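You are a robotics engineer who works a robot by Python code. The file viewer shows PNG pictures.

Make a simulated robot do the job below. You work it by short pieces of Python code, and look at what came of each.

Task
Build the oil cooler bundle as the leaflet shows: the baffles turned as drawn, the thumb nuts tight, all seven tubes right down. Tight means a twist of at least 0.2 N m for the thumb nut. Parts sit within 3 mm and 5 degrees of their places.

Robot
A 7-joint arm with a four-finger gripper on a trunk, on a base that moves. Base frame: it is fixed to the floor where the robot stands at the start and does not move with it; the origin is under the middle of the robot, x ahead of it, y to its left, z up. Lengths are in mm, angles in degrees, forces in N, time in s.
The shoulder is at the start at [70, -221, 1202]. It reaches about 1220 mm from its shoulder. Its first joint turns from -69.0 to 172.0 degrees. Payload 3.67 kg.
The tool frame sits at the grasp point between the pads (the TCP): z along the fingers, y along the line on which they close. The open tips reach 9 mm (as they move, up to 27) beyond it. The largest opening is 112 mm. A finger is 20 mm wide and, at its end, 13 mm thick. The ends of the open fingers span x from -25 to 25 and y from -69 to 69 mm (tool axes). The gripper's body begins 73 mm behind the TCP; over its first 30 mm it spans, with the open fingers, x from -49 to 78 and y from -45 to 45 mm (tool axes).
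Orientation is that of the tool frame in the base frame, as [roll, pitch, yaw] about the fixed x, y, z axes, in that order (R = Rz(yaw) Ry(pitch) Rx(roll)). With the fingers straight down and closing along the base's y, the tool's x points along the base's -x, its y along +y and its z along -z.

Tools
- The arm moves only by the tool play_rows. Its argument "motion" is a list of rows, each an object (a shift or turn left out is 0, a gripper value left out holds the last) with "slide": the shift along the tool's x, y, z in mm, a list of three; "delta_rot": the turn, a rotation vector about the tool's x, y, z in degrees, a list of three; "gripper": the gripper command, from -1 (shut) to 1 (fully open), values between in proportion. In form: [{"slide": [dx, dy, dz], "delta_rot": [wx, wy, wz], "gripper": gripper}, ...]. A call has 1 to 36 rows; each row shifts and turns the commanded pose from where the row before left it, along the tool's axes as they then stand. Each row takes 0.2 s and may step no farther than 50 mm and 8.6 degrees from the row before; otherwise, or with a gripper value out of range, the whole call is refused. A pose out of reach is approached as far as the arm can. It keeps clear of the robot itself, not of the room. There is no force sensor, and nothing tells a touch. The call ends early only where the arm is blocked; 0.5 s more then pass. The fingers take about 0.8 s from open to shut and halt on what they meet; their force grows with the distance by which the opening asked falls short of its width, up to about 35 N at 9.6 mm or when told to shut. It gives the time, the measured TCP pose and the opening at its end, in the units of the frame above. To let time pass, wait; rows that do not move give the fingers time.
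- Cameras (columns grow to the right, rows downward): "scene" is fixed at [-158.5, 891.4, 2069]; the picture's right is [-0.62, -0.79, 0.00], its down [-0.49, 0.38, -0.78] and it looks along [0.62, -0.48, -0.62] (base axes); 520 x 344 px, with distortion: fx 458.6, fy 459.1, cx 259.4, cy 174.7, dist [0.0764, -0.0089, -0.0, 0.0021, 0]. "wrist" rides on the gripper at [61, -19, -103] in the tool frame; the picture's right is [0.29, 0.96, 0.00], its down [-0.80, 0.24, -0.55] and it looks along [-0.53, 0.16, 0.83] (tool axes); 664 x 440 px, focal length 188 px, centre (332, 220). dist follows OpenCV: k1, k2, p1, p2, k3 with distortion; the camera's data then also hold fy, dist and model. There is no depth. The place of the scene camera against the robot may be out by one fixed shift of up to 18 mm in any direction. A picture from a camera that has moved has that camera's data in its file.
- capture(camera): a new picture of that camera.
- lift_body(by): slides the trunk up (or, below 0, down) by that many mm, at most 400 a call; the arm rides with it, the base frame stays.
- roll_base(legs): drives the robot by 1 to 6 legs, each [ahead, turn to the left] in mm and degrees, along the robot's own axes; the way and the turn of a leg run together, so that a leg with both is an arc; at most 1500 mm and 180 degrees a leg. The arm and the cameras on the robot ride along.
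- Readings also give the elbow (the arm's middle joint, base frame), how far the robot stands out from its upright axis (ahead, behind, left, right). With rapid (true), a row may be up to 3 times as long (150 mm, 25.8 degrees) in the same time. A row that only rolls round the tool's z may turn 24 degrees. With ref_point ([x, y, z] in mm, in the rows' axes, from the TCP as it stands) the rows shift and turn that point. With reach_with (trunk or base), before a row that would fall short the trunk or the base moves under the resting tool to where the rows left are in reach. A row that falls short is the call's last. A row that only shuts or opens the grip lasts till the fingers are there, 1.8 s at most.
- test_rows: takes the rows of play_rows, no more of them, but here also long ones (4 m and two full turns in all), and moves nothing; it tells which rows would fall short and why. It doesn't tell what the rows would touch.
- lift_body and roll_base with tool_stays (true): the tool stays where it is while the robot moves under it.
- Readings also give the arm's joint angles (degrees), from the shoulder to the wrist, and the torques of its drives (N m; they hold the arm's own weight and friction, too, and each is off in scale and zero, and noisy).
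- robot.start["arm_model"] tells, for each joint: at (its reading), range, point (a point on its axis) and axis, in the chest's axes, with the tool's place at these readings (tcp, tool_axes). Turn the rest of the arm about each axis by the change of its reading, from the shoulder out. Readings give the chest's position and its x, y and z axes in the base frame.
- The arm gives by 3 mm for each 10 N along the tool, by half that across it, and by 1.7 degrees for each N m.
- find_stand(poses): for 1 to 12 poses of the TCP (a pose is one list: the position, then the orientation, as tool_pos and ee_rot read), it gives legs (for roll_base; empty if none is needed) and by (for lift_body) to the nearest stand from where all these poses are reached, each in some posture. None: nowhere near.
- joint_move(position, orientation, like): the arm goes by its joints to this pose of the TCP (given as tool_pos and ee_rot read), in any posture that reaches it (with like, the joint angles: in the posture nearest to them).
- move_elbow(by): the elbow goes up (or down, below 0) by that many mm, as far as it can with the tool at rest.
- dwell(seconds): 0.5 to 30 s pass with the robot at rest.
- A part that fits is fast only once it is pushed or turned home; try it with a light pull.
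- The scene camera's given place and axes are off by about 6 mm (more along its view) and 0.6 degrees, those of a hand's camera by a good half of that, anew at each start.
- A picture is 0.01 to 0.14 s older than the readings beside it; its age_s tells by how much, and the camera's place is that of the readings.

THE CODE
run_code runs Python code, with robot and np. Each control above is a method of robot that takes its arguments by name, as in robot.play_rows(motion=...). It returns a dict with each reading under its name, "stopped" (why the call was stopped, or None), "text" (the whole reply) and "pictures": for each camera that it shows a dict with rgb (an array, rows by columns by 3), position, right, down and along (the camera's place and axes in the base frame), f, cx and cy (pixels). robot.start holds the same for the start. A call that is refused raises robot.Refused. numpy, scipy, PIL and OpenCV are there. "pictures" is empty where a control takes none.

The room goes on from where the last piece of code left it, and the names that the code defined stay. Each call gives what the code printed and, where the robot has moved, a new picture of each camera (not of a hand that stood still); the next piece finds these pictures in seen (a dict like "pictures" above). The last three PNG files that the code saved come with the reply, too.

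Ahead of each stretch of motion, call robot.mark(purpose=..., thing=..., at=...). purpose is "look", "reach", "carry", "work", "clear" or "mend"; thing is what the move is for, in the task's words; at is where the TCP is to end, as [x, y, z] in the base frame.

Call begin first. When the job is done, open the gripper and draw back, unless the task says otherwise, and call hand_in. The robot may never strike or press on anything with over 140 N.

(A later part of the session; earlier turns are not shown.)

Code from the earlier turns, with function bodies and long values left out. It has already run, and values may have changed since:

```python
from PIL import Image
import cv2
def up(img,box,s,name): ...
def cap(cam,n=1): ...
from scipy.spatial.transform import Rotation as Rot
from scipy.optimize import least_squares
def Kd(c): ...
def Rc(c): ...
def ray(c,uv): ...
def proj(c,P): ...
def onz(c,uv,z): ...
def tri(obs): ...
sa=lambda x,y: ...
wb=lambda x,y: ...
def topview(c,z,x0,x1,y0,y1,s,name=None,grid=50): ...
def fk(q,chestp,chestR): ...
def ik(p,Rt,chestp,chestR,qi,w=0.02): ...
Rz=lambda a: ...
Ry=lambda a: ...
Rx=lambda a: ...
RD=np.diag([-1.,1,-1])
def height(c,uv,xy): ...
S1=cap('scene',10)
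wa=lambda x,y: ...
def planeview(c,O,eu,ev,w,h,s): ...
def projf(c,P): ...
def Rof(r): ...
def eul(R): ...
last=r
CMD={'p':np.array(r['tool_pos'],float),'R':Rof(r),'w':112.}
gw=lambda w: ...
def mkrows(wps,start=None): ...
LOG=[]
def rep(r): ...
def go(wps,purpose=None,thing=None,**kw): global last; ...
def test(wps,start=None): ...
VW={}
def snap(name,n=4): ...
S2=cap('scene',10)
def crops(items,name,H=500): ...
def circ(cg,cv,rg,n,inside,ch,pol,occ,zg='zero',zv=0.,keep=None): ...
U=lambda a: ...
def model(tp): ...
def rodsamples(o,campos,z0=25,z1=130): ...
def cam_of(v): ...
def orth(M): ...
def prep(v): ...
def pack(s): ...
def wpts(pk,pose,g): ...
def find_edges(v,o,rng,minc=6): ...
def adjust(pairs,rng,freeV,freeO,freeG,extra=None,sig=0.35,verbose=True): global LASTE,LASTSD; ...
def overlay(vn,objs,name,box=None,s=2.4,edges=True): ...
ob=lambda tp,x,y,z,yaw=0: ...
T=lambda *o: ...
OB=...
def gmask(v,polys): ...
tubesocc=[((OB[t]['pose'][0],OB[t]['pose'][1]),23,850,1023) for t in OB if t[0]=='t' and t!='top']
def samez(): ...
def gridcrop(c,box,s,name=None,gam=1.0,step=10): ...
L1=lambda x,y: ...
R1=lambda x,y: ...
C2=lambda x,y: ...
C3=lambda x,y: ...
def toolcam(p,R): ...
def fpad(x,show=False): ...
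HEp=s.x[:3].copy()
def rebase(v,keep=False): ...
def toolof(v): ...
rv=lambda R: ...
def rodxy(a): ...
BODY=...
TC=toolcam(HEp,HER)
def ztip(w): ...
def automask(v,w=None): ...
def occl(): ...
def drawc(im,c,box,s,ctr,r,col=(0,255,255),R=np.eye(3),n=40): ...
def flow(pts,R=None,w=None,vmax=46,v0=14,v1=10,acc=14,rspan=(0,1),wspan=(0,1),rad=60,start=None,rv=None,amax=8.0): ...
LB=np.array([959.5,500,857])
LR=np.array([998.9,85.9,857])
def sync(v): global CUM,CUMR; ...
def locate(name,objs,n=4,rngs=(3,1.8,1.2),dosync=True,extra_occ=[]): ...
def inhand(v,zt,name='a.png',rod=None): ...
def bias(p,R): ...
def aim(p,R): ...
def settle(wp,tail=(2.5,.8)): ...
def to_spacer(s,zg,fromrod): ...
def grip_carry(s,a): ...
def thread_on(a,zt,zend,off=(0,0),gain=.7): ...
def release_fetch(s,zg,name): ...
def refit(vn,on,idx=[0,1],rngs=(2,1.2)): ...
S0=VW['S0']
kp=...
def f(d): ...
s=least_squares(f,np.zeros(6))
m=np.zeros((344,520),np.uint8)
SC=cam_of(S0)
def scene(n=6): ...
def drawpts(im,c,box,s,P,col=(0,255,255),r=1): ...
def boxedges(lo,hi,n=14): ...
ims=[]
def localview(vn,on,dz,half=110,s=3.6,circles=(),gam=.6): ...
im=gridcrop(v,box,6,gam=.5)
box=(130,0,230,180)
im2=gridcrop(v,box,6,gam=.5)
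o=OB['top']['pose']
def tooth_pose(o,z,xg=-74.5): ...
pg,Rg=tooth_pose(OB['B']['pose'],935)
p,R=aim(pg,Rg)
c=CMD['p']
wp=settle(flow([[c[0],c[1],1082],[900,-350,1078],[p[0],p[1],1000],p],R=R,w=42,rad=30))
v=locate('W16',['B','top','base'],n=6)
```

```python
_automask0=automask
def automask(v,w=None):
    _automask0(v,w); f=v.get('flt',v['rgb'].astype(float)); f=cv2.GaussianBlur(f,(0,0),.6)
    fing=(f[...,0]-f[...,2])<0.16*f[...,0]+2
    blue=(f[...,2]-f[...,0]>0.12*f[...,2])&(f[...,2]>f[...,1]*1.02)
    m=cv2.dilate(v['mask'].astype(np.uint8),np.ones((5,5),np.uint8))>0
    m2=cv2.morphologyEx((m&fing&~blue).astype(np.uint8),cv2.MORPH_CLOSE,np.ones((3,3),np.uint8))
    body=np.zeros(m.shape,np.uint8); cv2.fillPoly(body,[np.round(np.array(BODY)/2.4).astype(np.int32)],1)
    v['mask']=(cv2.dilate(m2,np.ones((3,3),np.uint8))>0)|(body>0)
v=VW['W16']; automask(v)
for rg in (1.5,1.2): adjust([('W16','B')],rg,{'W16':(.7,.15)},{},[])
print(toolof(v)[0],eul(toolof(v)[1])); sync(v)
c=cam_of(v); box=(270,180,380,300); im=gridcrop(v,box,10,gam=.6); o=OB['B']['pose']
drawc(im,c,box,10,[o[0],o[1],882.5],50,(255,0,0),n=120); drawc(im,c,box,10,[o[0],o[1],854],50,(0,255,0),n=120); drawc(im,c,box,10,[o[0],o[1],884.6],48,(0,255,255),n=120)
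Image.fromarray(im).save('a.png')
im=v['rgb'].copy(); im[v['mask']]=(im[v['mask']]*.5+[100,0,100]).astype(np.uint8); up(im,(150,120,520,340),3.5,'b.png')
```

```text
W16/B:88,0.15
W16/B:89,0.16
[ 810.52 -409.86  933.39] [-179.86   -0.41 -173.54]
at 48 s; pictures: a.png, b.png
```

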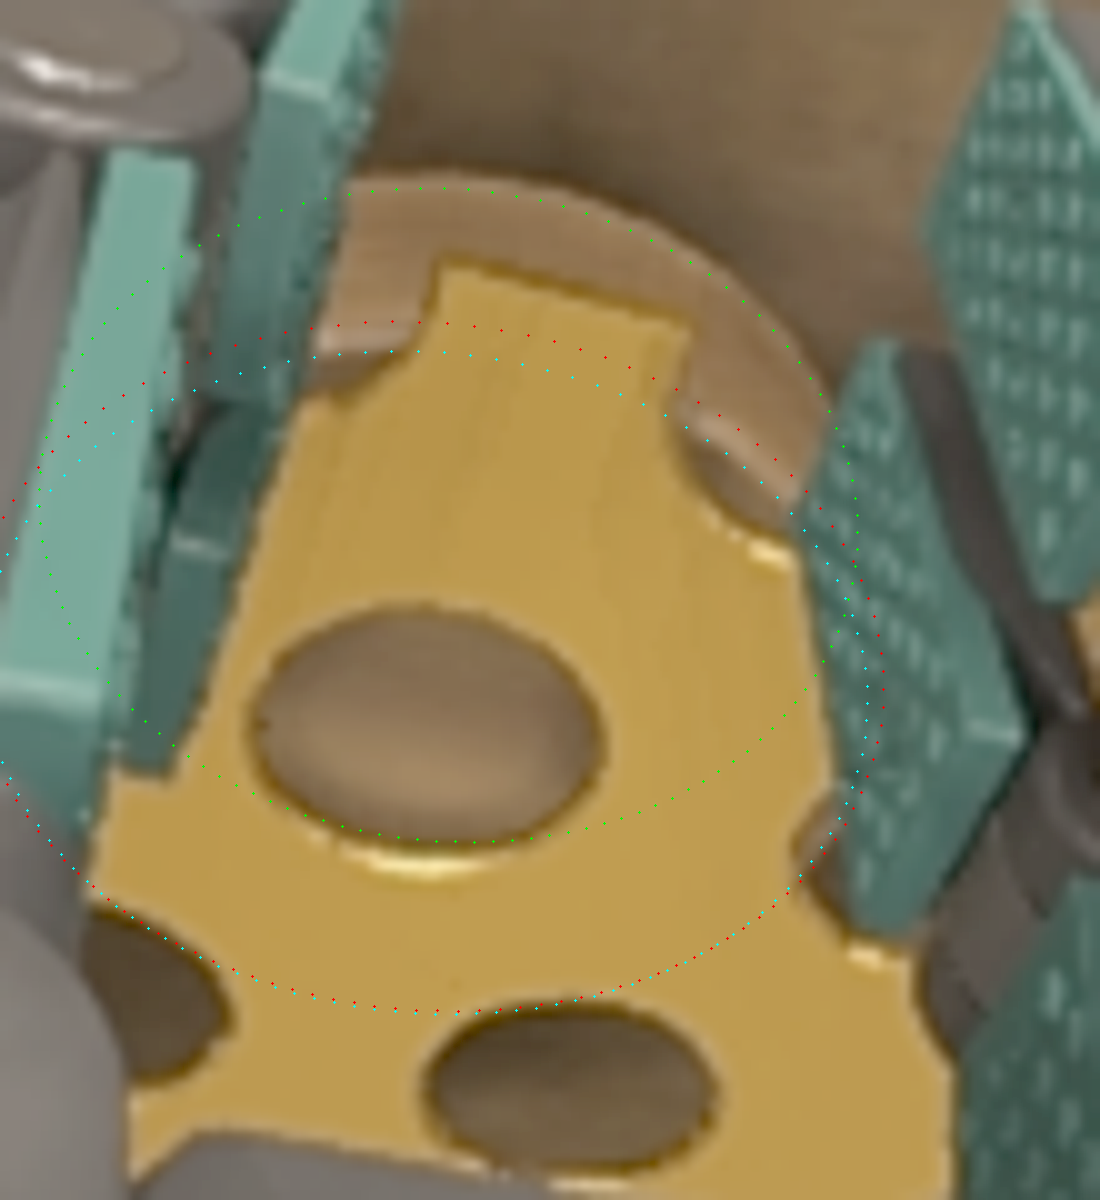

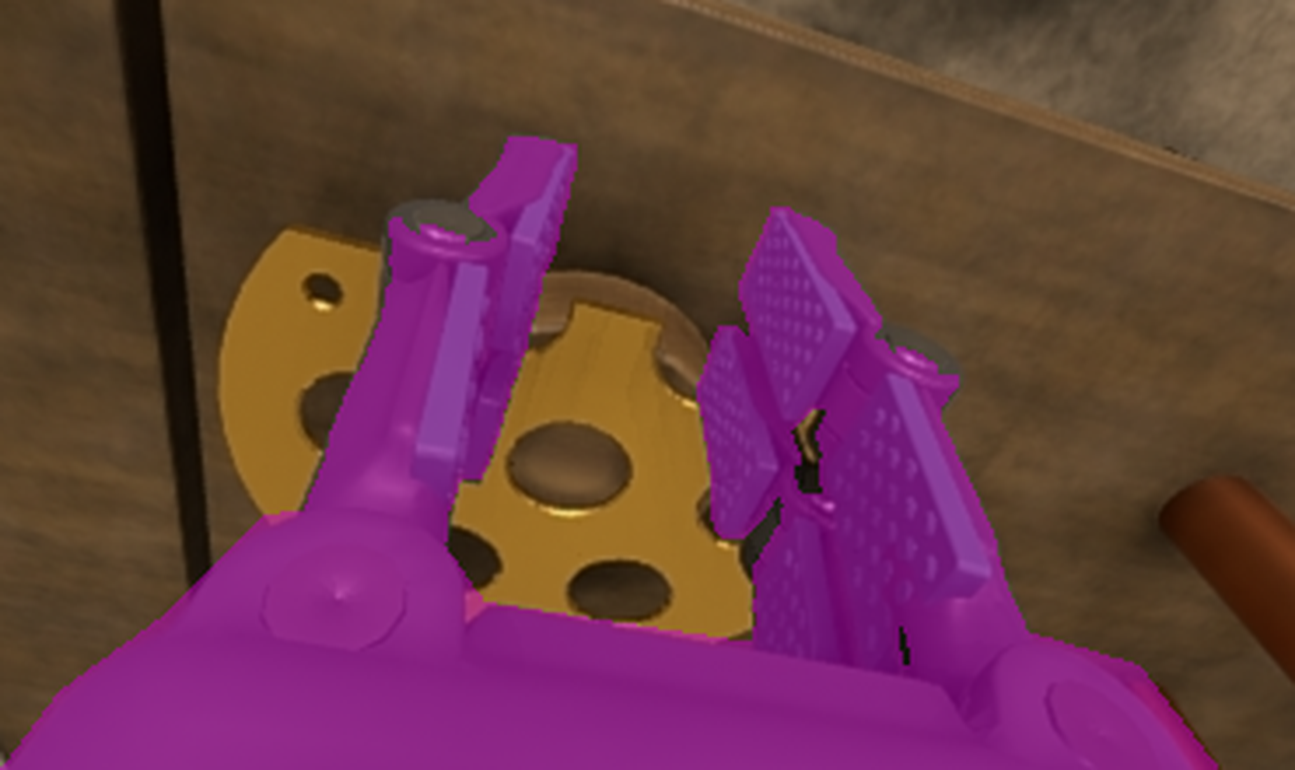

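```python
pg,Rg=tooth_pose(OB['B']['pose'],902.5,-74.2)
c=CMD['p']; q=c[:2]+(pg[:2]-c[:2])*.75
go(settle([dict(p=[*q,925],R=Rg,w=40),dict(p=[*q,914],w=38),dict(p=[*q,902.5],w=36)],tail=(3,1)),'reach','baffle')
v=locate('W17',['B'],n=6)
def rel(on):
    o=OB[on]['pose']; Ro=Rot.from_rotvec(np.radians(o[3:])).as_matrix(); return Ro.T@(CMD['p']-o[:3]), rv(Ro.T@CMD['R']@RD.T)
print(rel('B'))
overlay('W17',['B'],'a.png',box=(170,140,460,330),s=5);
```

```text
t 49.0 pos [813.9, -409.7, 903.0] rot [-179.9, 0.4, -173.1] w 35.3 | err [1.14 0.4  0.5 ] [-0.05 -0.41  0.19] | stopped None
   q [151.9, 49.5, -2.5, 131.0, -81.4, -40.9, 40.2] tq [24.36, -17.15, 13.52, -4.23, 0.17, 0.11, -0.45] elbow [568.5, -617.0, 1483.6] chest [304.4, -0.7, 1202.7]
W17 B:61,0.15
  tool [ 813.11 -409.24  902.52] [-179.98    0.24 -173.08] d [-0.76  0.69 -0.46  0.11  0.14  0.05] -cmd [0.35 0.85 0.02] [ 0.01 -0.24  0.22] cum [-2.32  1.2  -1.59] [-0.17  0.14 -0.03]
(array([-74.48,   0.97,  14.89]), array([-0.02, -0.24,  0.22]))
at 49 s; pictures: scene, wrist, a.png
```

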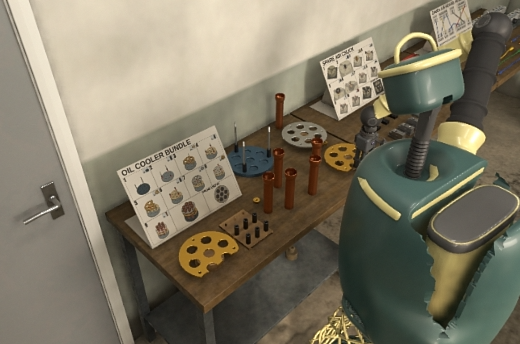

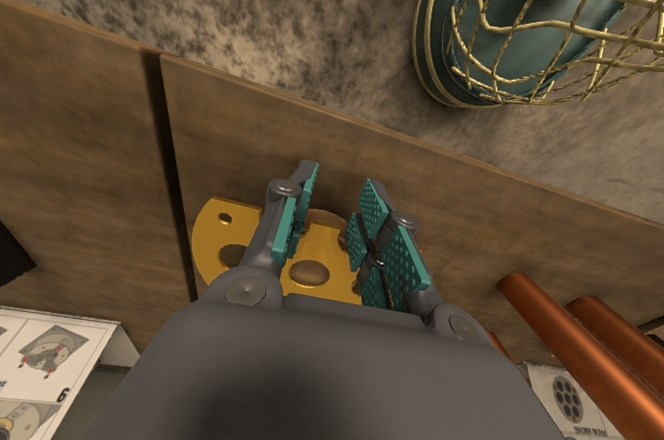

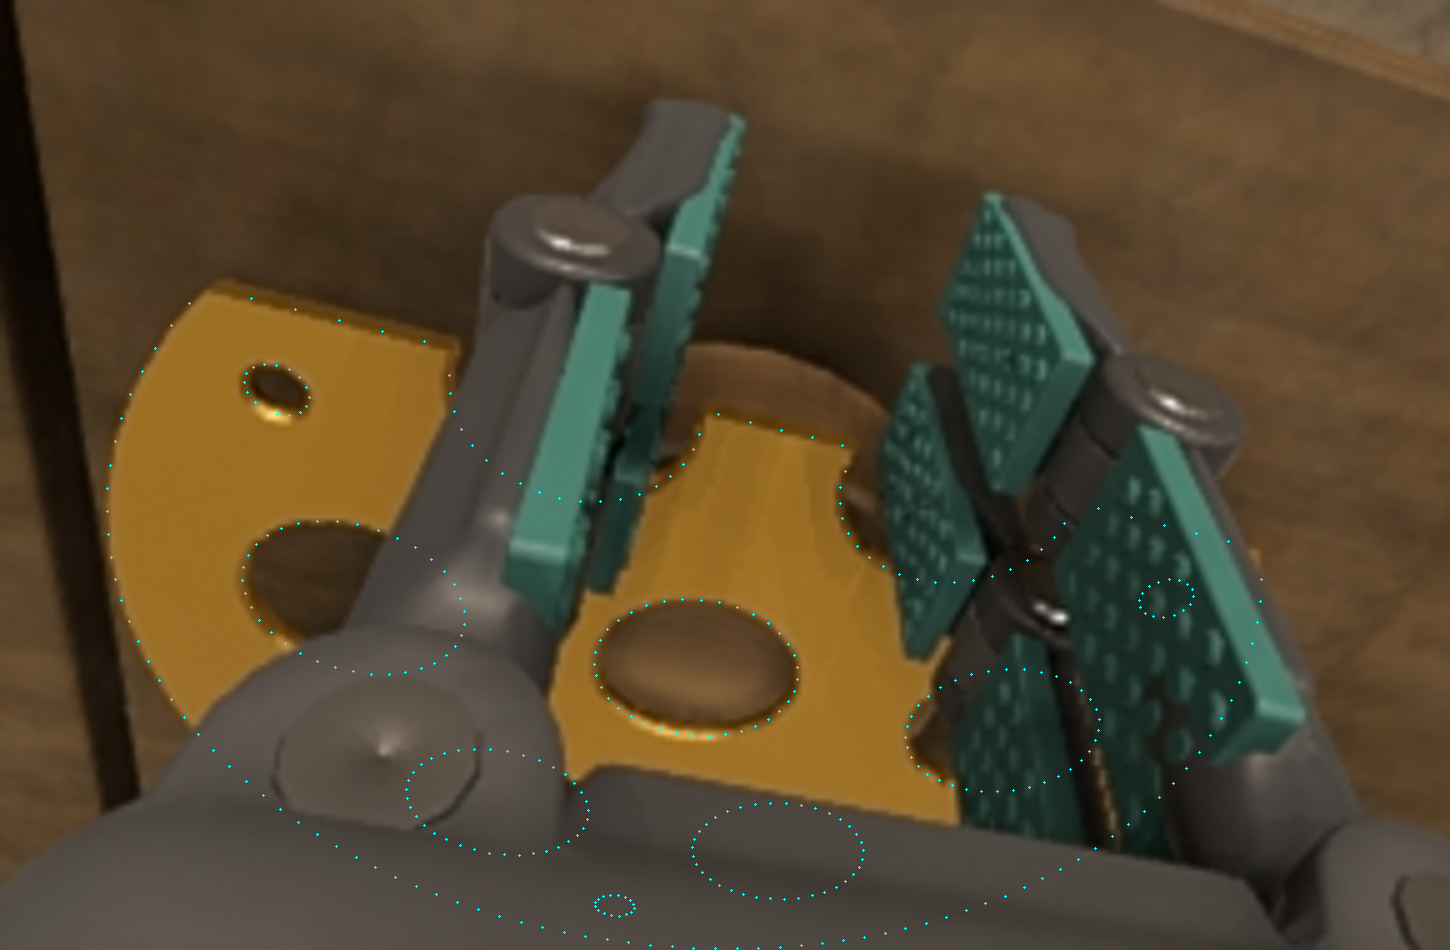

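```python
c=CMD['p'].copy(); q=c+np.r_[(pg[:2]-c[:2])*.6,0]
go([dict(p=q,w=30),dict(w=26),dict(w=18),dict(w=0),dict(n=2)],'reach','baffle')
v=locate('W18',['B'],n=4); print(rel('B'))
go([dict(p=CMD['p']+[0,0,2]),dict(p=CMD['p']+[0,0,6]),dict(p=CMD['p']+[0,0,11]),dict(p=CMD['p']+[0,0,13])],'carry','baffle')
v=snap('W19',6); rebase(v); automask(v)
S19=scene()
def pose6(p,R): return np.r_[p,rv(R)]
def unpose(x): return x[:3].copy(),Rot.from_rotvec(np.radians(x[3:])).as_matrix()
OB['Bh']=dict(type='baffle',pose=OB['B']['pose']+[0,0,12,0,0,0])
overlay('W19',['Bh'],'a.png',box=(170,140,460,330),s=5);
im=gridcrop(S19,(300,110,400,190),10,'b.png',gam=.7)
```

```text
t 50.7 pos [814.5, -410.0, 902.2] rot [-180.0, 0.3, -173.1] w 23.8 | err [ 1.16 -0.2  -0.32] [ 0.02 -0.05 -0.02] | stopped None
   q [152.0, 49.6, -2.6, 130.9, -81.1, -40.9, 40.0] tq [25.0, -16.9, 14.27, -3.55, 0.13, -0.11, -0.28] elbow [568.5, -617.0, 1483.6] chest [304.6, -0.7, 1202.7]
W18 B:57,0.18
  tool [ 813.45 -410.28  901.32] [ 179.97    0.16 -173.17] d [-0.86 -0.24 -0.21  0.01  0.11 -0.03] -cmd [ 0.11 -0.47 -1.2 ] [ 0.04  0.09 -0.09] cum [-2.21  0.73 -2.79] [-0.14  0.23 -0.12]
(array([-74.26,  -0.1 ,  13.69]), array([ 0.03, -0.16,  0.13]))
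t 51.8 pos [814.4, -410.4, 915.8] rot [179.9, 0.1, -173.2] w 23.8 | err [ 0.95 -0.12  1.48] [ 0.06  0.07 -0.03] | stopped None
   q [153.9, 49.4, -2.9, 131.1, -78.9, -42.1, 38.2] tq [26.12, -18.17, 15.17, -4.71, 0.06, -0.18, -0.24] elbow [555.2, -614.2, 1489.8] chest [305.5, -1.1, 1202.9]
at 52 s; pictures: scene, wrist, a.png, b.png
```

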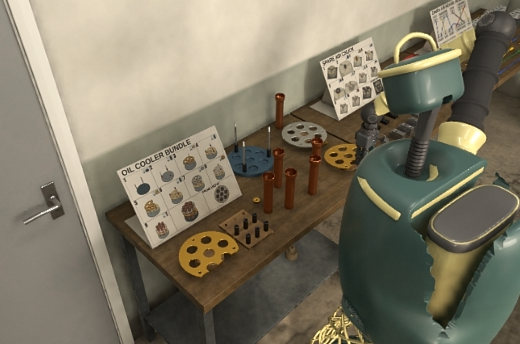

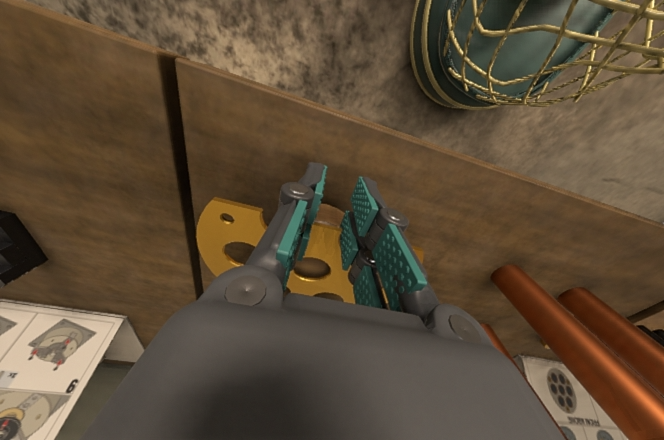

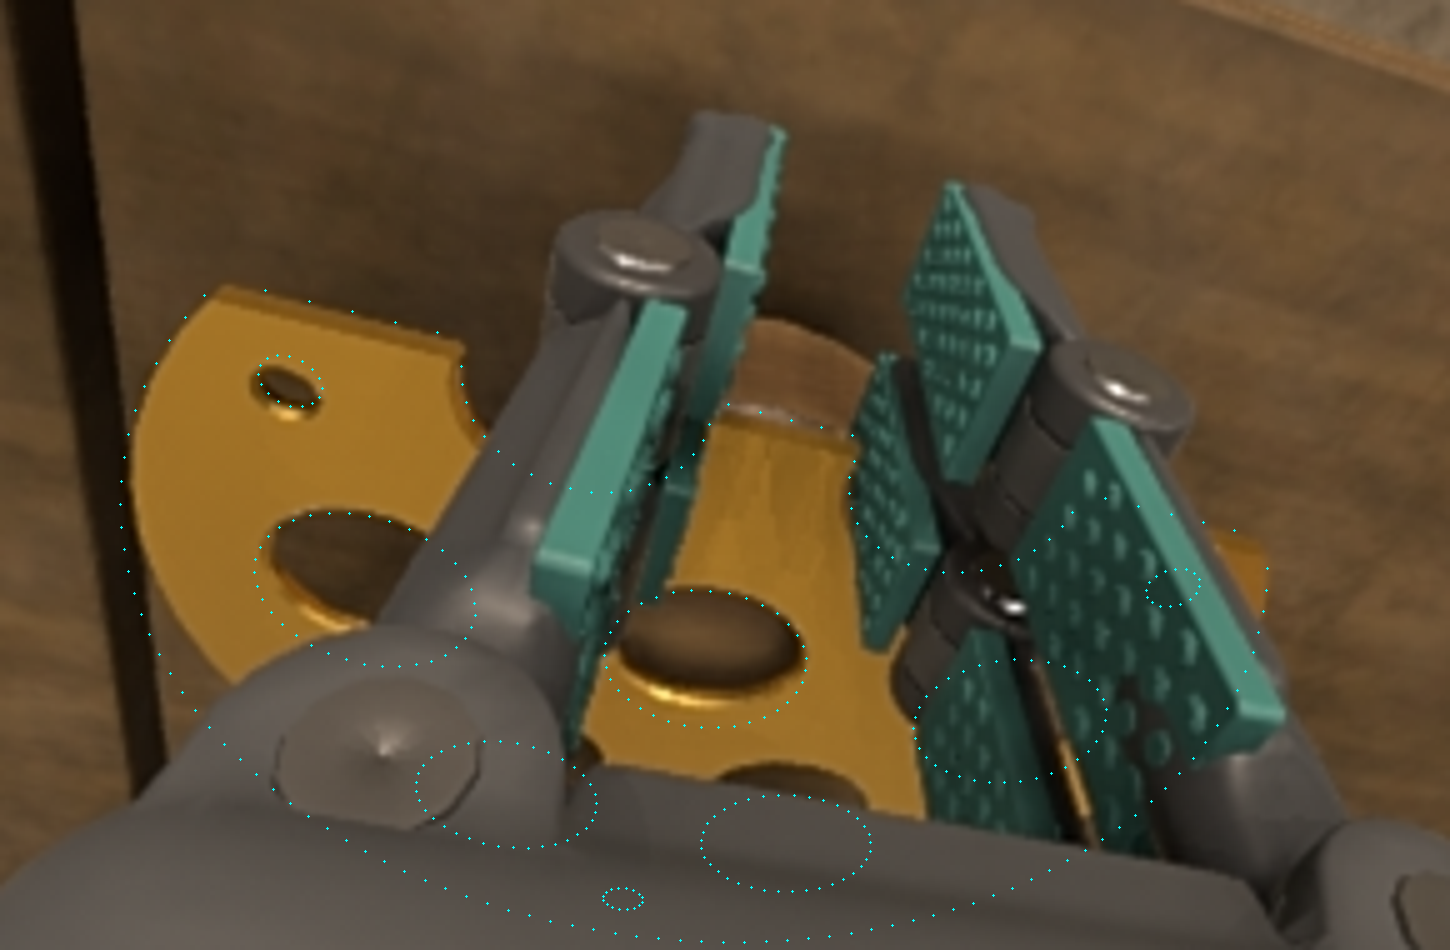

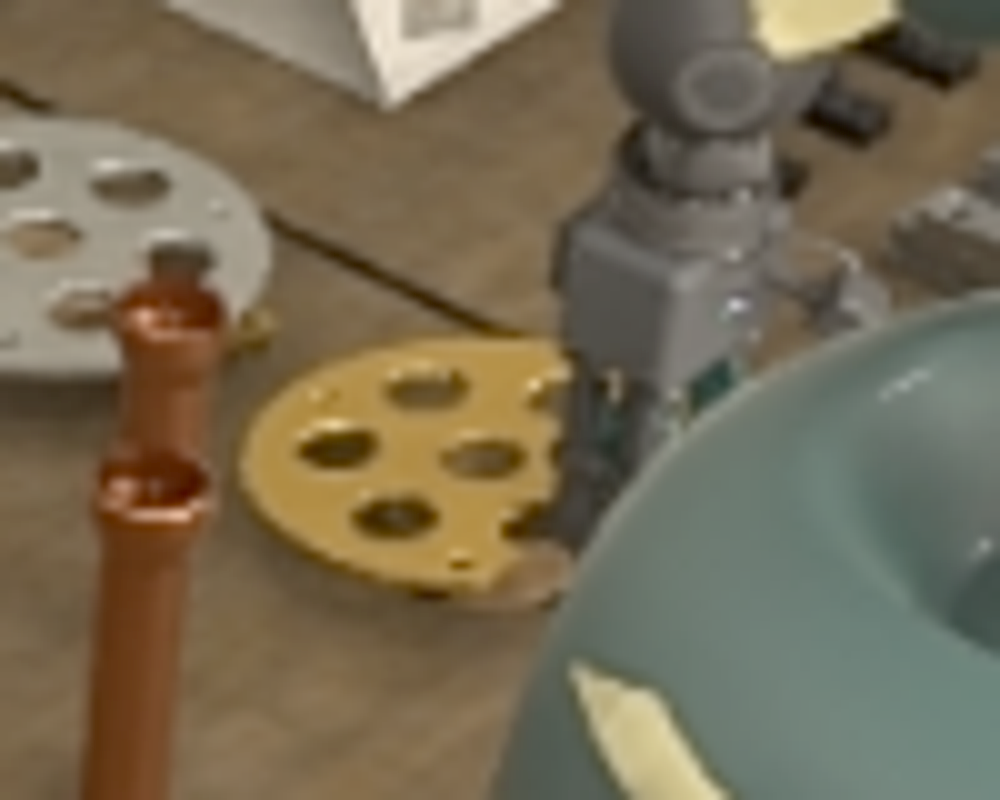

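```python
o=OB['B']['pose']; Rb=Rz(o[5])@Ry(7.5); piv=o[:3]+48*U(o[5])+[0,0,-3]
OB['Bh']['pose']=pose6(piv+Rb@np.array([-48,0,3]),Rb)
VW['S19']=S19; S19['occl']=occl()
for rg in (3,2,1.2): adjust([('W19','Bh'),('S19','Bh')],rg,{'W19':(.7,.15)},{'Bh':range(6)},[])
p,R=unpose(OB['Bh']['pose']); print(p,eul(R),'underside at far block edge',p+R@[48,0,-3],'at tooth',p+R@[-54,0,-3])
print(toolof(VW['W19'])[0])
overlay('W19',['Bh'],'a.png',box=(170,140,460,330),s=5);
for l in LOG[-6:]: print(l[1]['time_s'],l[1]['joint torques'])
```

```text
W19/Bh:73,0.15 S19/Bh:130,0.18
W19/Bh:69,0.15 S19/Bh:129,0.18
W19/Bh:69,0.15 S19/Bh:122,0.18
[ 887.65 -401.15  894.43] [0.28 7.34 6.66] underside at far block edge [ 934.56 -395.66  885.33] at tooth [ 834.07 -407.39  898.35]
[ 813.73 -409.99  915.43]
42.6 [45.13, -2.38, 14.48, -12.53, 0.22, -0.35, -0.18]
43.6 [45.63, -1.93, 13.57, -14.14, 0.01, 0.03, -0.33]
47.6 [24.41, -18.07, 13.98, -5.75, 0.07, 0.02, -0.12]
49.0 [24.36, -17.15, 13.52, -4.23, 0.17, 0.11, -0.45]
50.7 [25.0, -16.9, 14.27, -3.55, 0.13, -0.11, -0.28]
51.8 [26.12, -18.17, 15.17, -4.71, 0.06, -0.18, -0.24]
at 52 s; pictures: a.png
```

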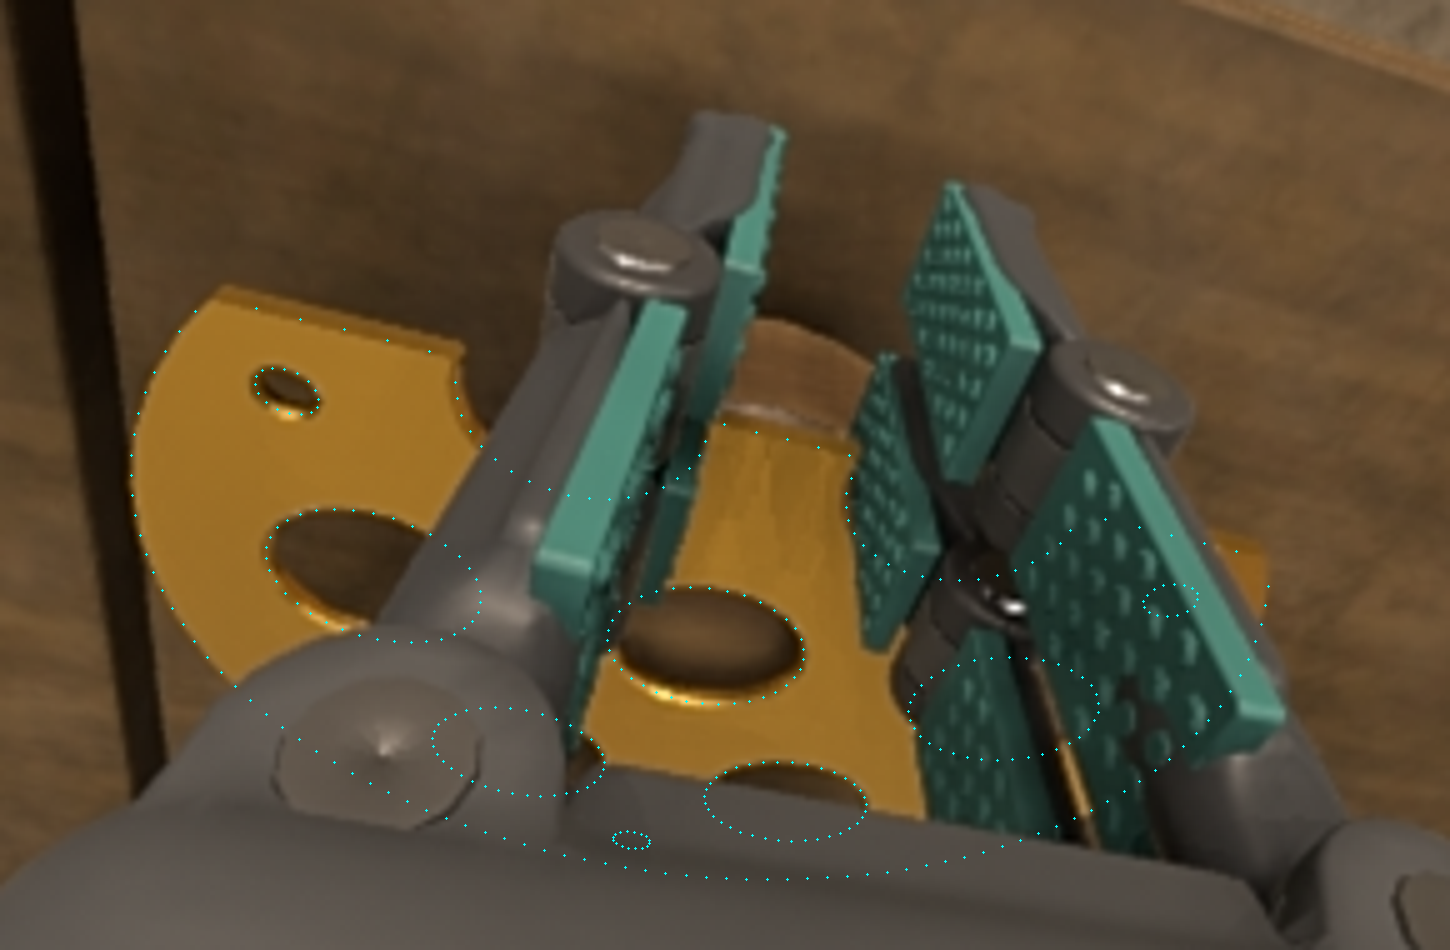

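```python
sync(VW['W19'])
a=topview(cam_of(VW['W0']),851,700,1300,-950,-350,1.4); b=topview(dict(SC,rgb=S1['rgb']),851,700,1300,-950,-350,1.4)
Image.fromarray((255*(np.hstack([a,b])/255.)**.7).astype(np.uint8)).save('a.png')
a=topview(cam_of(VW['W16']),851,700,1300,-950,-350,1.4); b=topview(dict(SC,rgb=S0['rgb']),851,700,1300,-950,-350,1.4)
Image.fromarray((255*(np.hstack([a,b])/255.)**.7).astype(np.uint8)).save('b.png')
c1,c2=cam_of(VW['W1']),cam_of(VW['W2'])
print('nut2',onz(c1,wa(431,402),863),onz(c2,wa(120,305),863),onz(SC,(270+665/12-.5,110+385/12-.5),863))
# wall and bench edges
c11,c14,c16=[cam_of(VW[k]) for k in('W11','W14','W16')]
print('back edge',[onz(c11,wa(*uv),851) for uv in[(200,292),(690,440),(1150,552),(1375,595)]],[onz(c14,wa(*uv),851) for uv in[(20,408),(300,472),(640,552)]])
print('front edge',[onz(c16,wa(*uv),851) for uv in[(465,170),(1000,355),(1590,522)]])
```

```text
nut2 [1052.07 -429.59  863.  ] [1048.18 -429.57  863.  ] [1053.36 -429.71  863.  ]
back edge [array([1364.22, -438.51,  851.  ]), array([1336.28, -112.12,  851.  ]), array([1274.58,  304.77,  851.  ]), array([1226.38,  547.  ,  851.  ])] [array([1390.01, -672.56,  851.  ]), array([1368.42, -487.99,  851.  ]), array([1339.23, -216.1 ,  851.  ])]
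front edge [array([ 774.66, -544.29,  851.  ]), array([ 753.5 , -348.65,  851.  ]), array([704.54, -37.36, 851.  ])]
at 52 s; pictures: a.png, b.png
```

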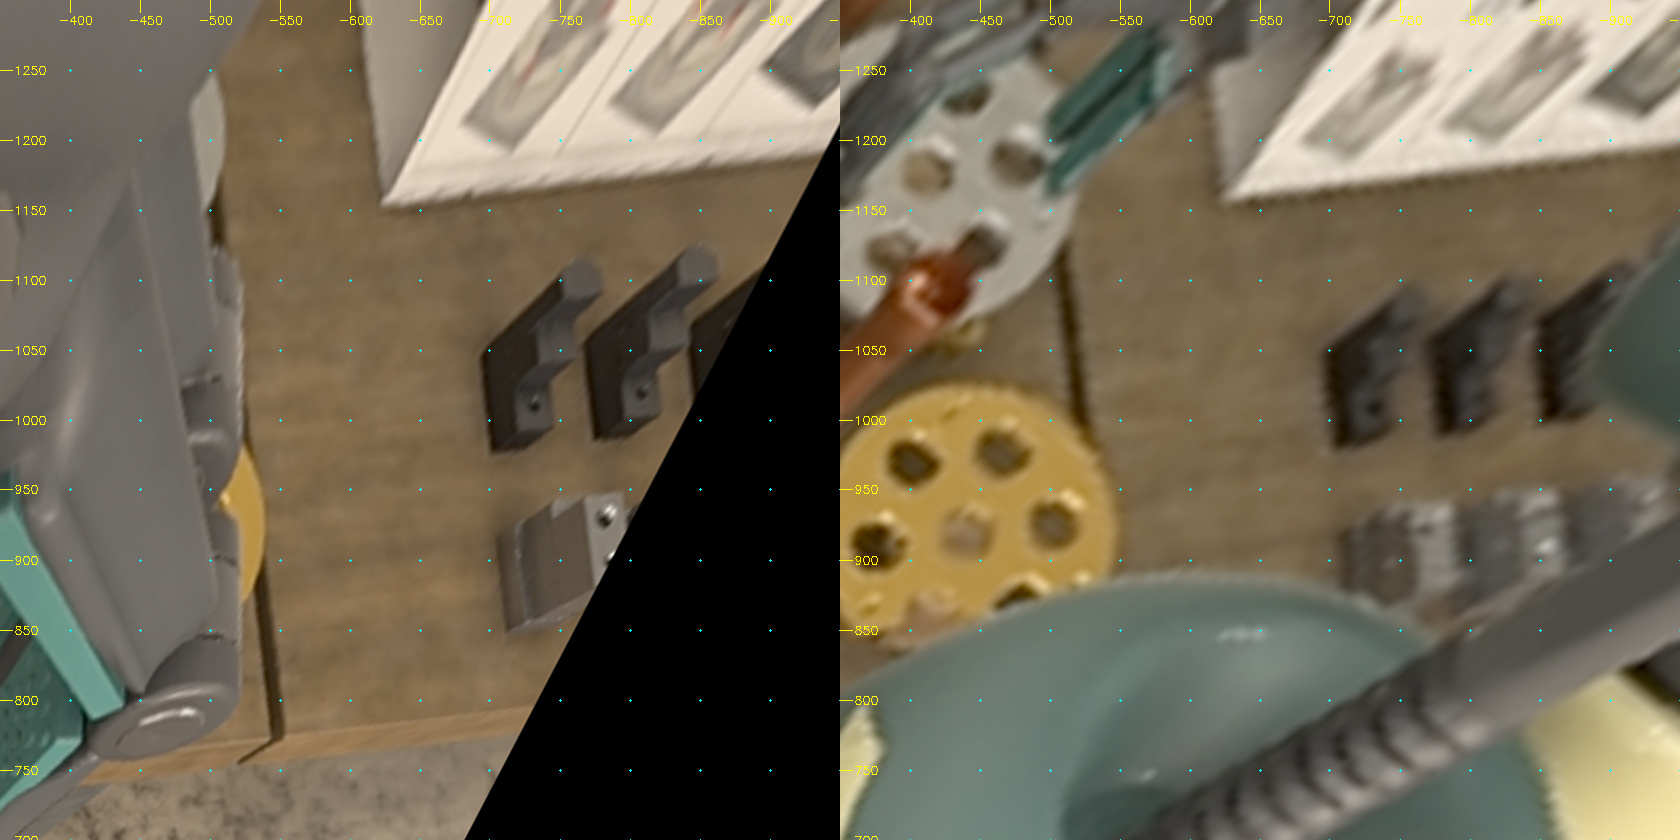

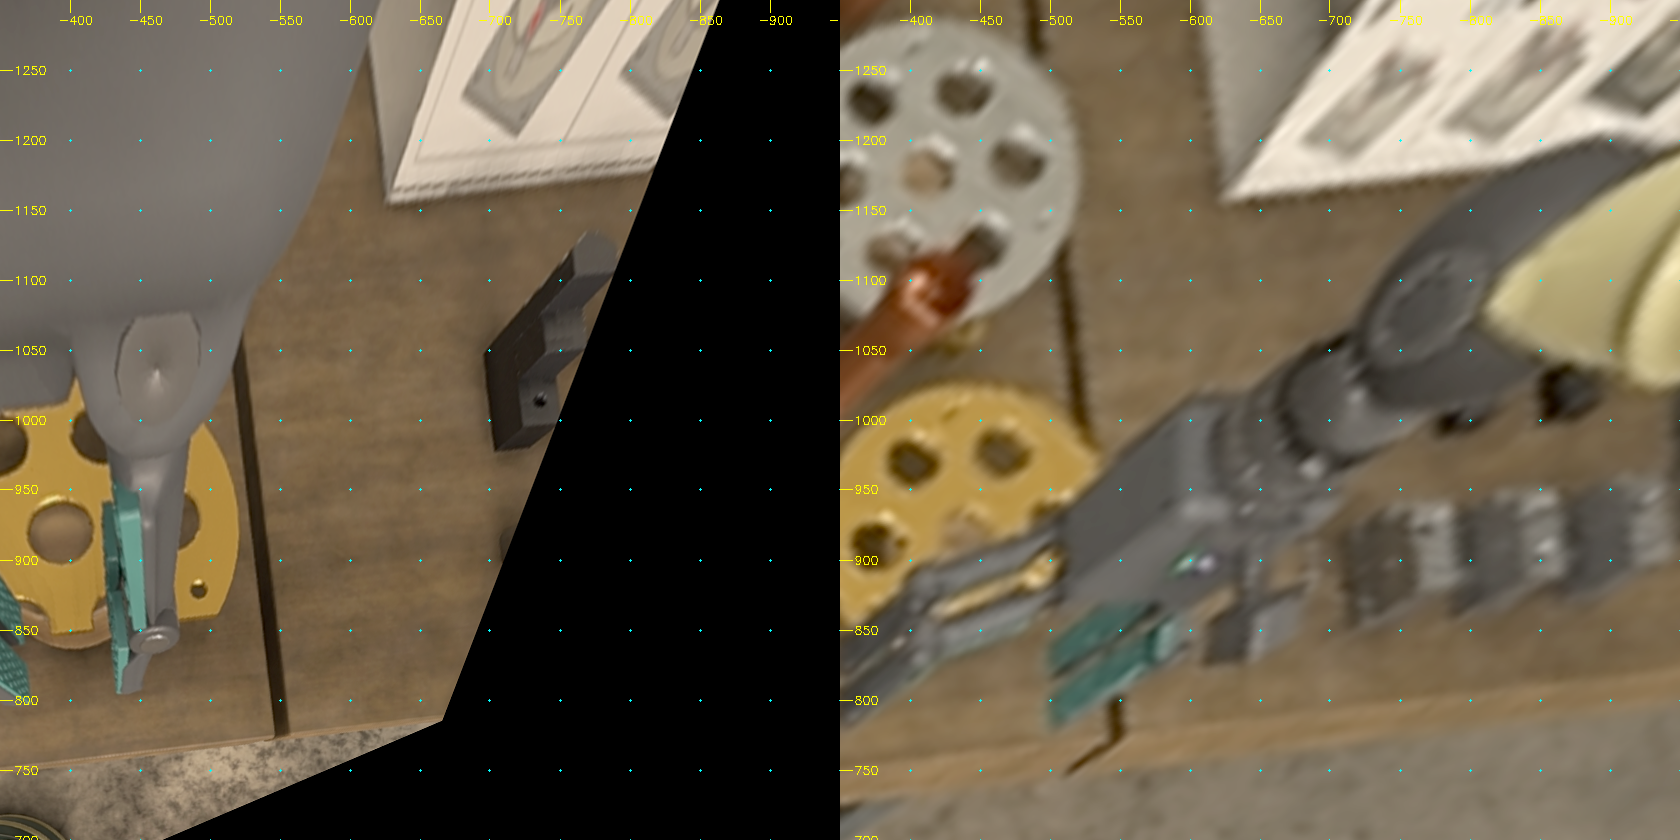

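```python
def sideview(vn,x,s=6):
    c=dict(TC,rgb=VW[vn]['rgb']); im=planeview(c,np.array([x,-60,35.]),np.array([0,1.,0]),np.array([0,0,-1.]),120,125,s)
    im=(255*(im/255.)**.55).astype(np.uint8)
    for y in range(-60,61,10):
        for z in range(-90,31,10): cv2.circle(im,(int((y+60)*s),int((35-z)*s)),2 if (y==0 or z==0) else 1,(255,255,0),-1)
    return im
Image.fromarray(np.hstack([sideview('W19',26),sideview('W14',26)])).save('a.png')
```

```text
at 52 s; pictures: a.png
```

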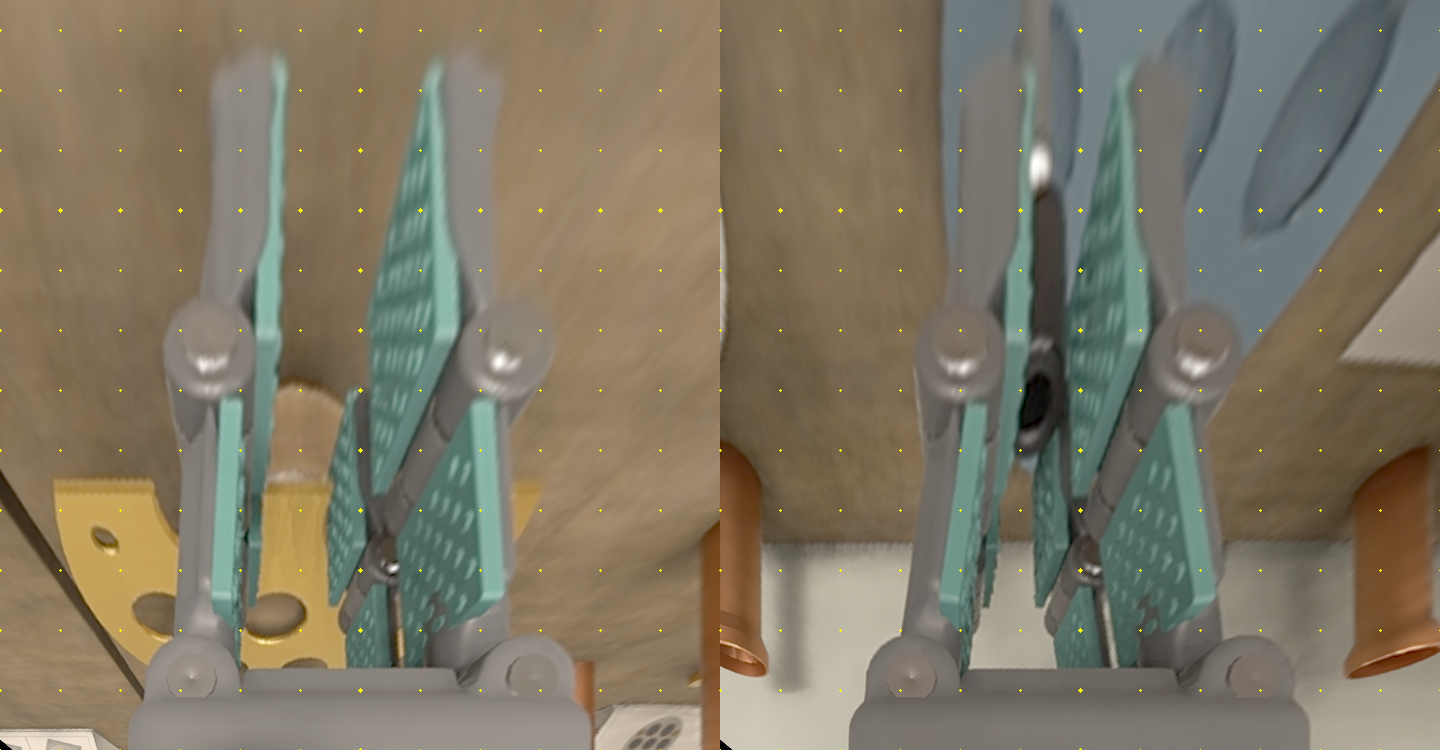

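```python
BC=OB['B']['pose'][:2].copy(); y0=6.75
def turnpose(yaw,s,z):
    c=BC+6*s*U(yaw+230)[:2]; return dict(p=np.r_[c-74.3*U(yaw)[:2],z],R=Rz(yaw)@RD)
wp=[turnpose(y0,0,910),turnpose(y0,.2,905),turnpose(y0,.6,902.8),turnpose(y0-2,1,902.6)]
for a in [6,12,19,26,33,40,47,54,61,67,72,76,78]: wp.append(turnpose(y0-a,1,902.6))
wp+= [dict(w=26),dict(w=36),dict(w=36)]
test(wp)
go(wp,'mend','baffle')
v=snap('W20',6); rebase(v); automask(v); v['occl']=occl()
S20=scene(); VW['S20']=S20; S20['occl']=occl()
yaw=y0-78; OB['Bh']['pose']=np.r_[BC+6*U(yaw+230)[:2],887.63,0,0,yaw]
for rg in (3,2,1.2): adjust([('W20','Bh'),('S20','Bh')],rg,{'W20':(.7,.15)},{'Bh':[0,1,5]},[])
print(OB['Bh']['pose'],toolof(v)[0]); sync(v)
overlay('W20',['Bh'],'a.png');
```

```text
20 every row is in reach
t 55.9 pos [858.4, -328.9, 903.4] rot [179.9, -0.1, 108.9] w 35.6 | err [0.68 0.08 0.8 ] [ 0.13 -0.06  0.15] | stopped None
   q [143.3, 33.8, 4.7, 128.7, -70.9, -31.3, 121.5] tq [30.63, -11.16, 10.12, -6.04, -0.04, 0.1, -0.21] elbow [664.0, -503.8, 1528.0] chest [305.3, -0.6, 1202.5]
W20/Bh:55,0.15 S20/Bh:107,0.24
W20/Bh:60,0.14 S20/Bh:96,0.20
W20/Bh:59,0.13 S20/Bh:83,0.18
[ 883.01 -398.88  887.63    0.      0.    -69.56] [ 858.28 -328.67  902.53]
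at 56 s; pictures: scene, wrist, a.png
```

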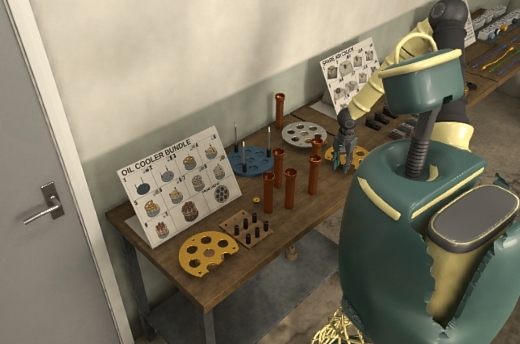

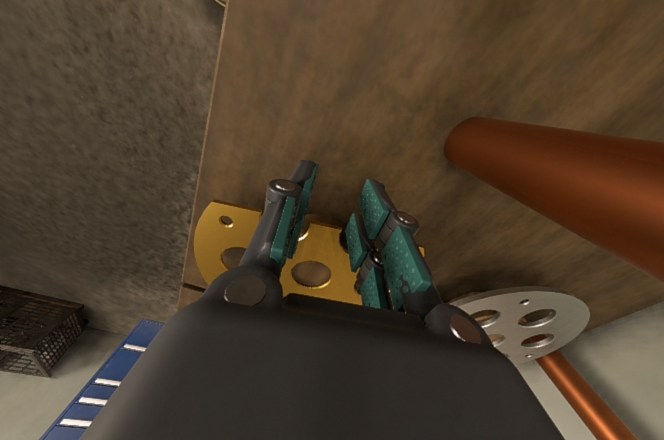

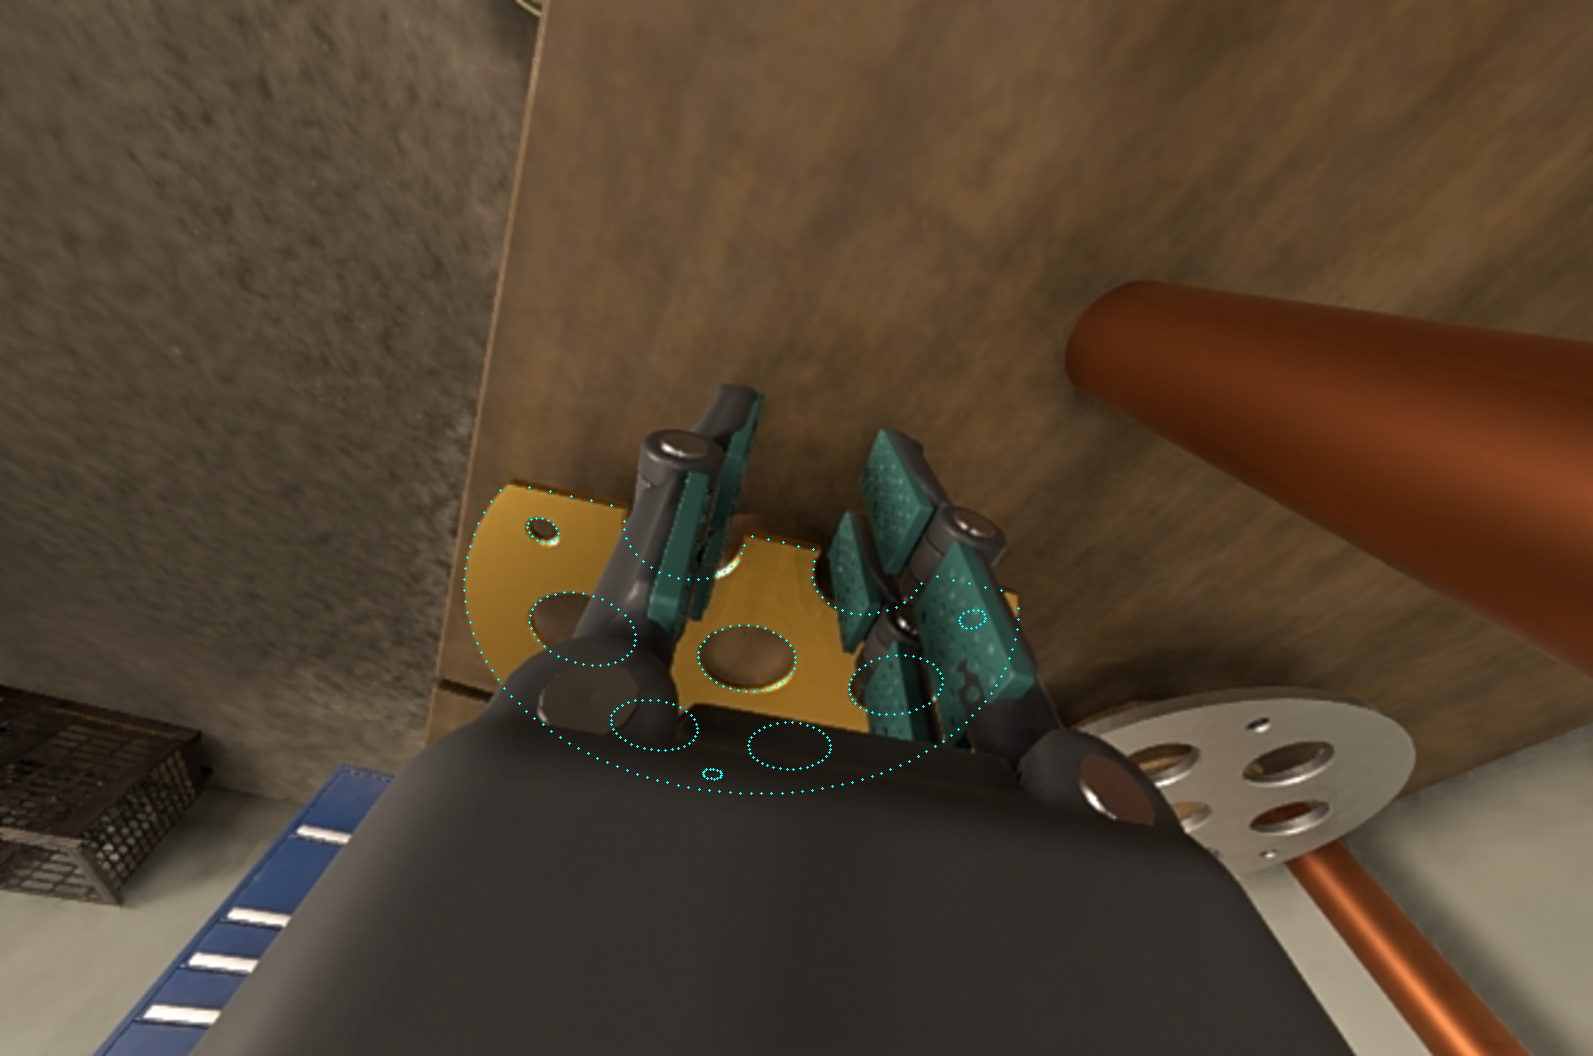

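```python
OB['B']['pose']=OB['Bh']['pose'].copy(); OB['nut2']=ob('nut',1051,-429.6,863.5)
def RH(psi,th=0,roll=0):
    z=np.array([np.cos(np.radians(psi))*np.cos(np.radians(th)),np.sin(np.radians(psi))*np.cos(np.radians(th)),-np.sin(np.radians(th))]); x=U(psi+90)
    return np.array([x,np.cross(z,x),z]).T@Rz(roll)
def d_cyl(P,c,r,z0,z1):
    a=np.linalg.norm(P[:,:2]-np.array(c)[:2],axis=1)-r; b=np.maximum(z0-P[:,2],P[:,2]-z1)
    return np.where((a>0)&(b>0),np.hypot(a,b),np.maximum(a,b))
def d_box(P,c,R,h):
    q=np.abs((P-c)@R)-h; return np.linalg.norm(np.maximum(q,0),axis=1)+np.minimum(q.max(1),0)
RB_=Rz(6.7); BLOCKS={'blkA':(794.15,373.47),'blkB':tuple(BC),'blkT':(1136.2,-372.5)}
def leafbox(LB,LR):
    e=(LR-LB)/np.linalg.norm(LR-LB); nb=np.cross([0,0,1],e); u=nb*.5+np.array([0,0,.866]); return ((LB+LR)/2+u*150,np.array([e,u,np.cross(e,u)]).T,np.array([np.linalg.norm(LR-LB)/2+2,151,3]))
def obstacles():
    O={'bench':lambda P:d_box(P,np.array([765,-457,831.])+RB_@[300,-250,0],RB_,np.array([300,1212,20])),
       'wall':lambda P:-((P-[1318,-60,0])@U(6.9)),
       'leaflet':lambda P:d_box(P,*leafbox(LB,LR)),'leaflet2':lambda P:d_box(P,*leafbox(np.array([1155,-625,857.]),np.array([1200,-1043,857.]))),
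       'greyblk':lambda P:d_box(P,np.array([893,-810,870.]),RB_,np.array([42,105,21])),'jaws':lambda P:d_box(P,np.array([1023,-790,870.]),RB_,np.array([40,95,21])),
       'base':lambda P:d_cyl(P,OB['base']['pose'],104.5,851,866.5)}
    for k,c in BLOCKS.items(): O[k]=lambda P,c=c:d_cyl(P,c,50,851,884.5)
    for a in(0,120,240): O['rod%d'%a]=lambda P,a=a:np.minimum(d_cyl(P,rodxy(a),3,851,1020),d_cyl(P,rodxy(a),9,851,STACK))
    for k,o in OB.items():
        if o.get('gone') or k.endswith('h'): continue
        p=o['pose']
        if o['type']=='tube': O[k]=lambda P,p=p:np.minimum(d_cyl(P,p,18,p[2]-173,p[2]),d_cyl(P,p,23.3,p[2]-25,p[2]))
        if o['type']=='spacer': O[k]=lambda P,p=p:d_cyl(P,p,9,851,p[2])
        if o['type']=='nut': O[k]=lambda P,p=p:d_cyl(P,p,13.3,p[2]-12,p[2])
        if o['type'] in('baffle','top'): O[k]=lambda P,p=p,t=(3 if o['type']=='baffle' else 5):d_cyl(P,p,104,p[2]-t,p[2])
    return O
STACK=906.5
def surf(lo,hi,st=9):
    ax=[np.linspace(lo[i],hi[i],max(2,int(np.ceil((hi[i]-lo[i])/st))+1)) for i in range(3)]
    Q=np.stack(np.meshgrid(*ax,indexing='ij'),-1).reshape(-1,3); return Q[((Q==np.array(lo))|(Q==np.array(hi))).any(1)]
BODYP=np.vstack([surf([-30,-42,-136],[30,42,-76]),surf([-49,-20,-103],[-30,20,-76]),surf([58,-38,-130],[86,-6,-96]),surf([28,-28,-130],[58,-4,-112])])
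def handpts(w):
    zt=ztip(w); out=[]
    for sd in(-1,1):
        for x in(-26,-15,-5,5,15,26):
            for y,z in[(0,zt),(13,zt),(0,zt-15),(12,zt-15),(0,zt-30),(13,zt-30),(1,zt-45),(20,zt-50),(17,zt-43),(17,zt-57)]: out.append((x,sd*(w/2+y),z))
            for t in(.33,.66,1): out.append((x,sd*((w/2+19)*(1-t)+36*t),(zt-50)*(1-t)-78*t))
    return np.vstack([np.array(out),BODYP])
def chest(r=None):
    r=r or last; return np.array(r['chest position'],float),np.array(r['chest axes'],float).T
def check(wps,start=None,held=None,skip=(),skiph=(),qs=None,ch=None,thr=25,arm=True):
    st=start or CMD; O=obstacles(); best={}; q=np.array(last['joint angles'],float) if qs is None else qs; cp,cR=ch or chest(); Q=[]
    rows,_=mkrows(wps,st); p,R,w=st['p'].copy(),st['R'].copy(),st['w']
    for i,row in enumerate(rows):
        for f in(.5,1):
            p2=p+R@np.array(row['slide'])*f; R2=R@Rot.from_rotvec(np.radians(row['delta_rot'])*f).as_matrix(); w=(row['gripper']+1)*56
            parts=[('hand',handpts(w)@R2.T+p2,0),('neck',np.array([[0,0,z] for z in(-145,-160,-175)])@R2.T+p2,35),('ball',np.array([[0,0,-221.5]])@R2.T+p2,44)]
            if held is not None: parts.append(('held',held@R2.T+p2,0))
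            if arm and f==1:
                q,err=ik(p2,R2,cp,cR,q); Q.append(np.r_[q,err]); js=fk(q,cp,cR)[2]; t=np.linspace(.1,1,14)
                parts.append(('forearm',js[5]+t[:,None]*(js[3]-js[5]),40+25*t))
            for pn,P,rad in parts:
                for on,fn in O.items():
                    if on in skip or (pn=='held' and on in skiph): continue
                    d=float((fn(P)-rad).min())
                    if d<thr and d<best.get((pn,on),(1e9,))[0]: best[(pn,on)]=(round(d,1),i)
        p,R=p2,R2
    print(len(rows),'rows; near:',best)
    if Q: Q=np.array(Q); print('  q min',Q.min(0),'max',Q.max(0),'end',Q[-1],'elbow',js[3])
    return q
o=OB['B']['pose']; psiB=o[5]+82.46
pB=np.r_[o[:2]-79*U(psiB)[:2]-42*U(psiB+90)[:2],887.5]; RBg=RH(psiB,1.0); print(pB,psiB)
pre=pB-62*U(psiB); c=CMD['p']
wp=flow([[c[0],c[1],945],[790,-420,950],pre+[0,0,22]-18*U(psiB),pre],R=RBg,w=20,rspan=(.12,.9),wspan=(.3,.7),v0=12,v1=8,rad=25)
q=check(wp); test(wp)
_,st=mkrows(wp); q=check([dict(p=pB,v=15)],start=st,qs=q)
```

```text
[ 815.38 -457.45  887.5 ] 12.899971916089427
16 rows; near: {('hand', 'blkB'): (4.2, 0), ('hand', 'B'): (-0.7, 0), ('hand', 'bench'): (13.0, 15)}
  q min [ 122.11   34.29  -21.67  128.9  -164.    -52.32  119.01    0.  ] max [170.   139.84  31.1  144.   -68.2    6.57 172.   255.89] end [ 122.11  139.84   31.1   133.75 -164.      6.57  121.16    0.01] elbow [  67.16 -572.16  971.23]
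16 would fall short: row 7, 8, 9, 10, 11, 12, 13, 14 (row 7: joint 1, 4, 7 at its end (1 is at the shoulder); short by 6.0 mm and 3.0 degrees; another posture of the arm reaches the last pose; with reach_with the robot looks for a place from which the rows are in reach)
5 rows; near: {('hand', 'bench'): (5.9, 4), ('hand', 'B'): (7.1, 4), ('hand', 'blkB'): (7.1, 4)}
  q min [ 124.16  137.24   25.14  131.63 -164.      0.28  120.79    0.  ] max [ 132.63  139.26   30.    133.4  -163.97    5.23  121.08    0.  ] end [ 132.63  137.24   25.14  131.63 -164.      0.28  120.79    0.  ] elbow [ 126.1  -586.62  926.75]
at 56 s; pictures: scene, wrist
```

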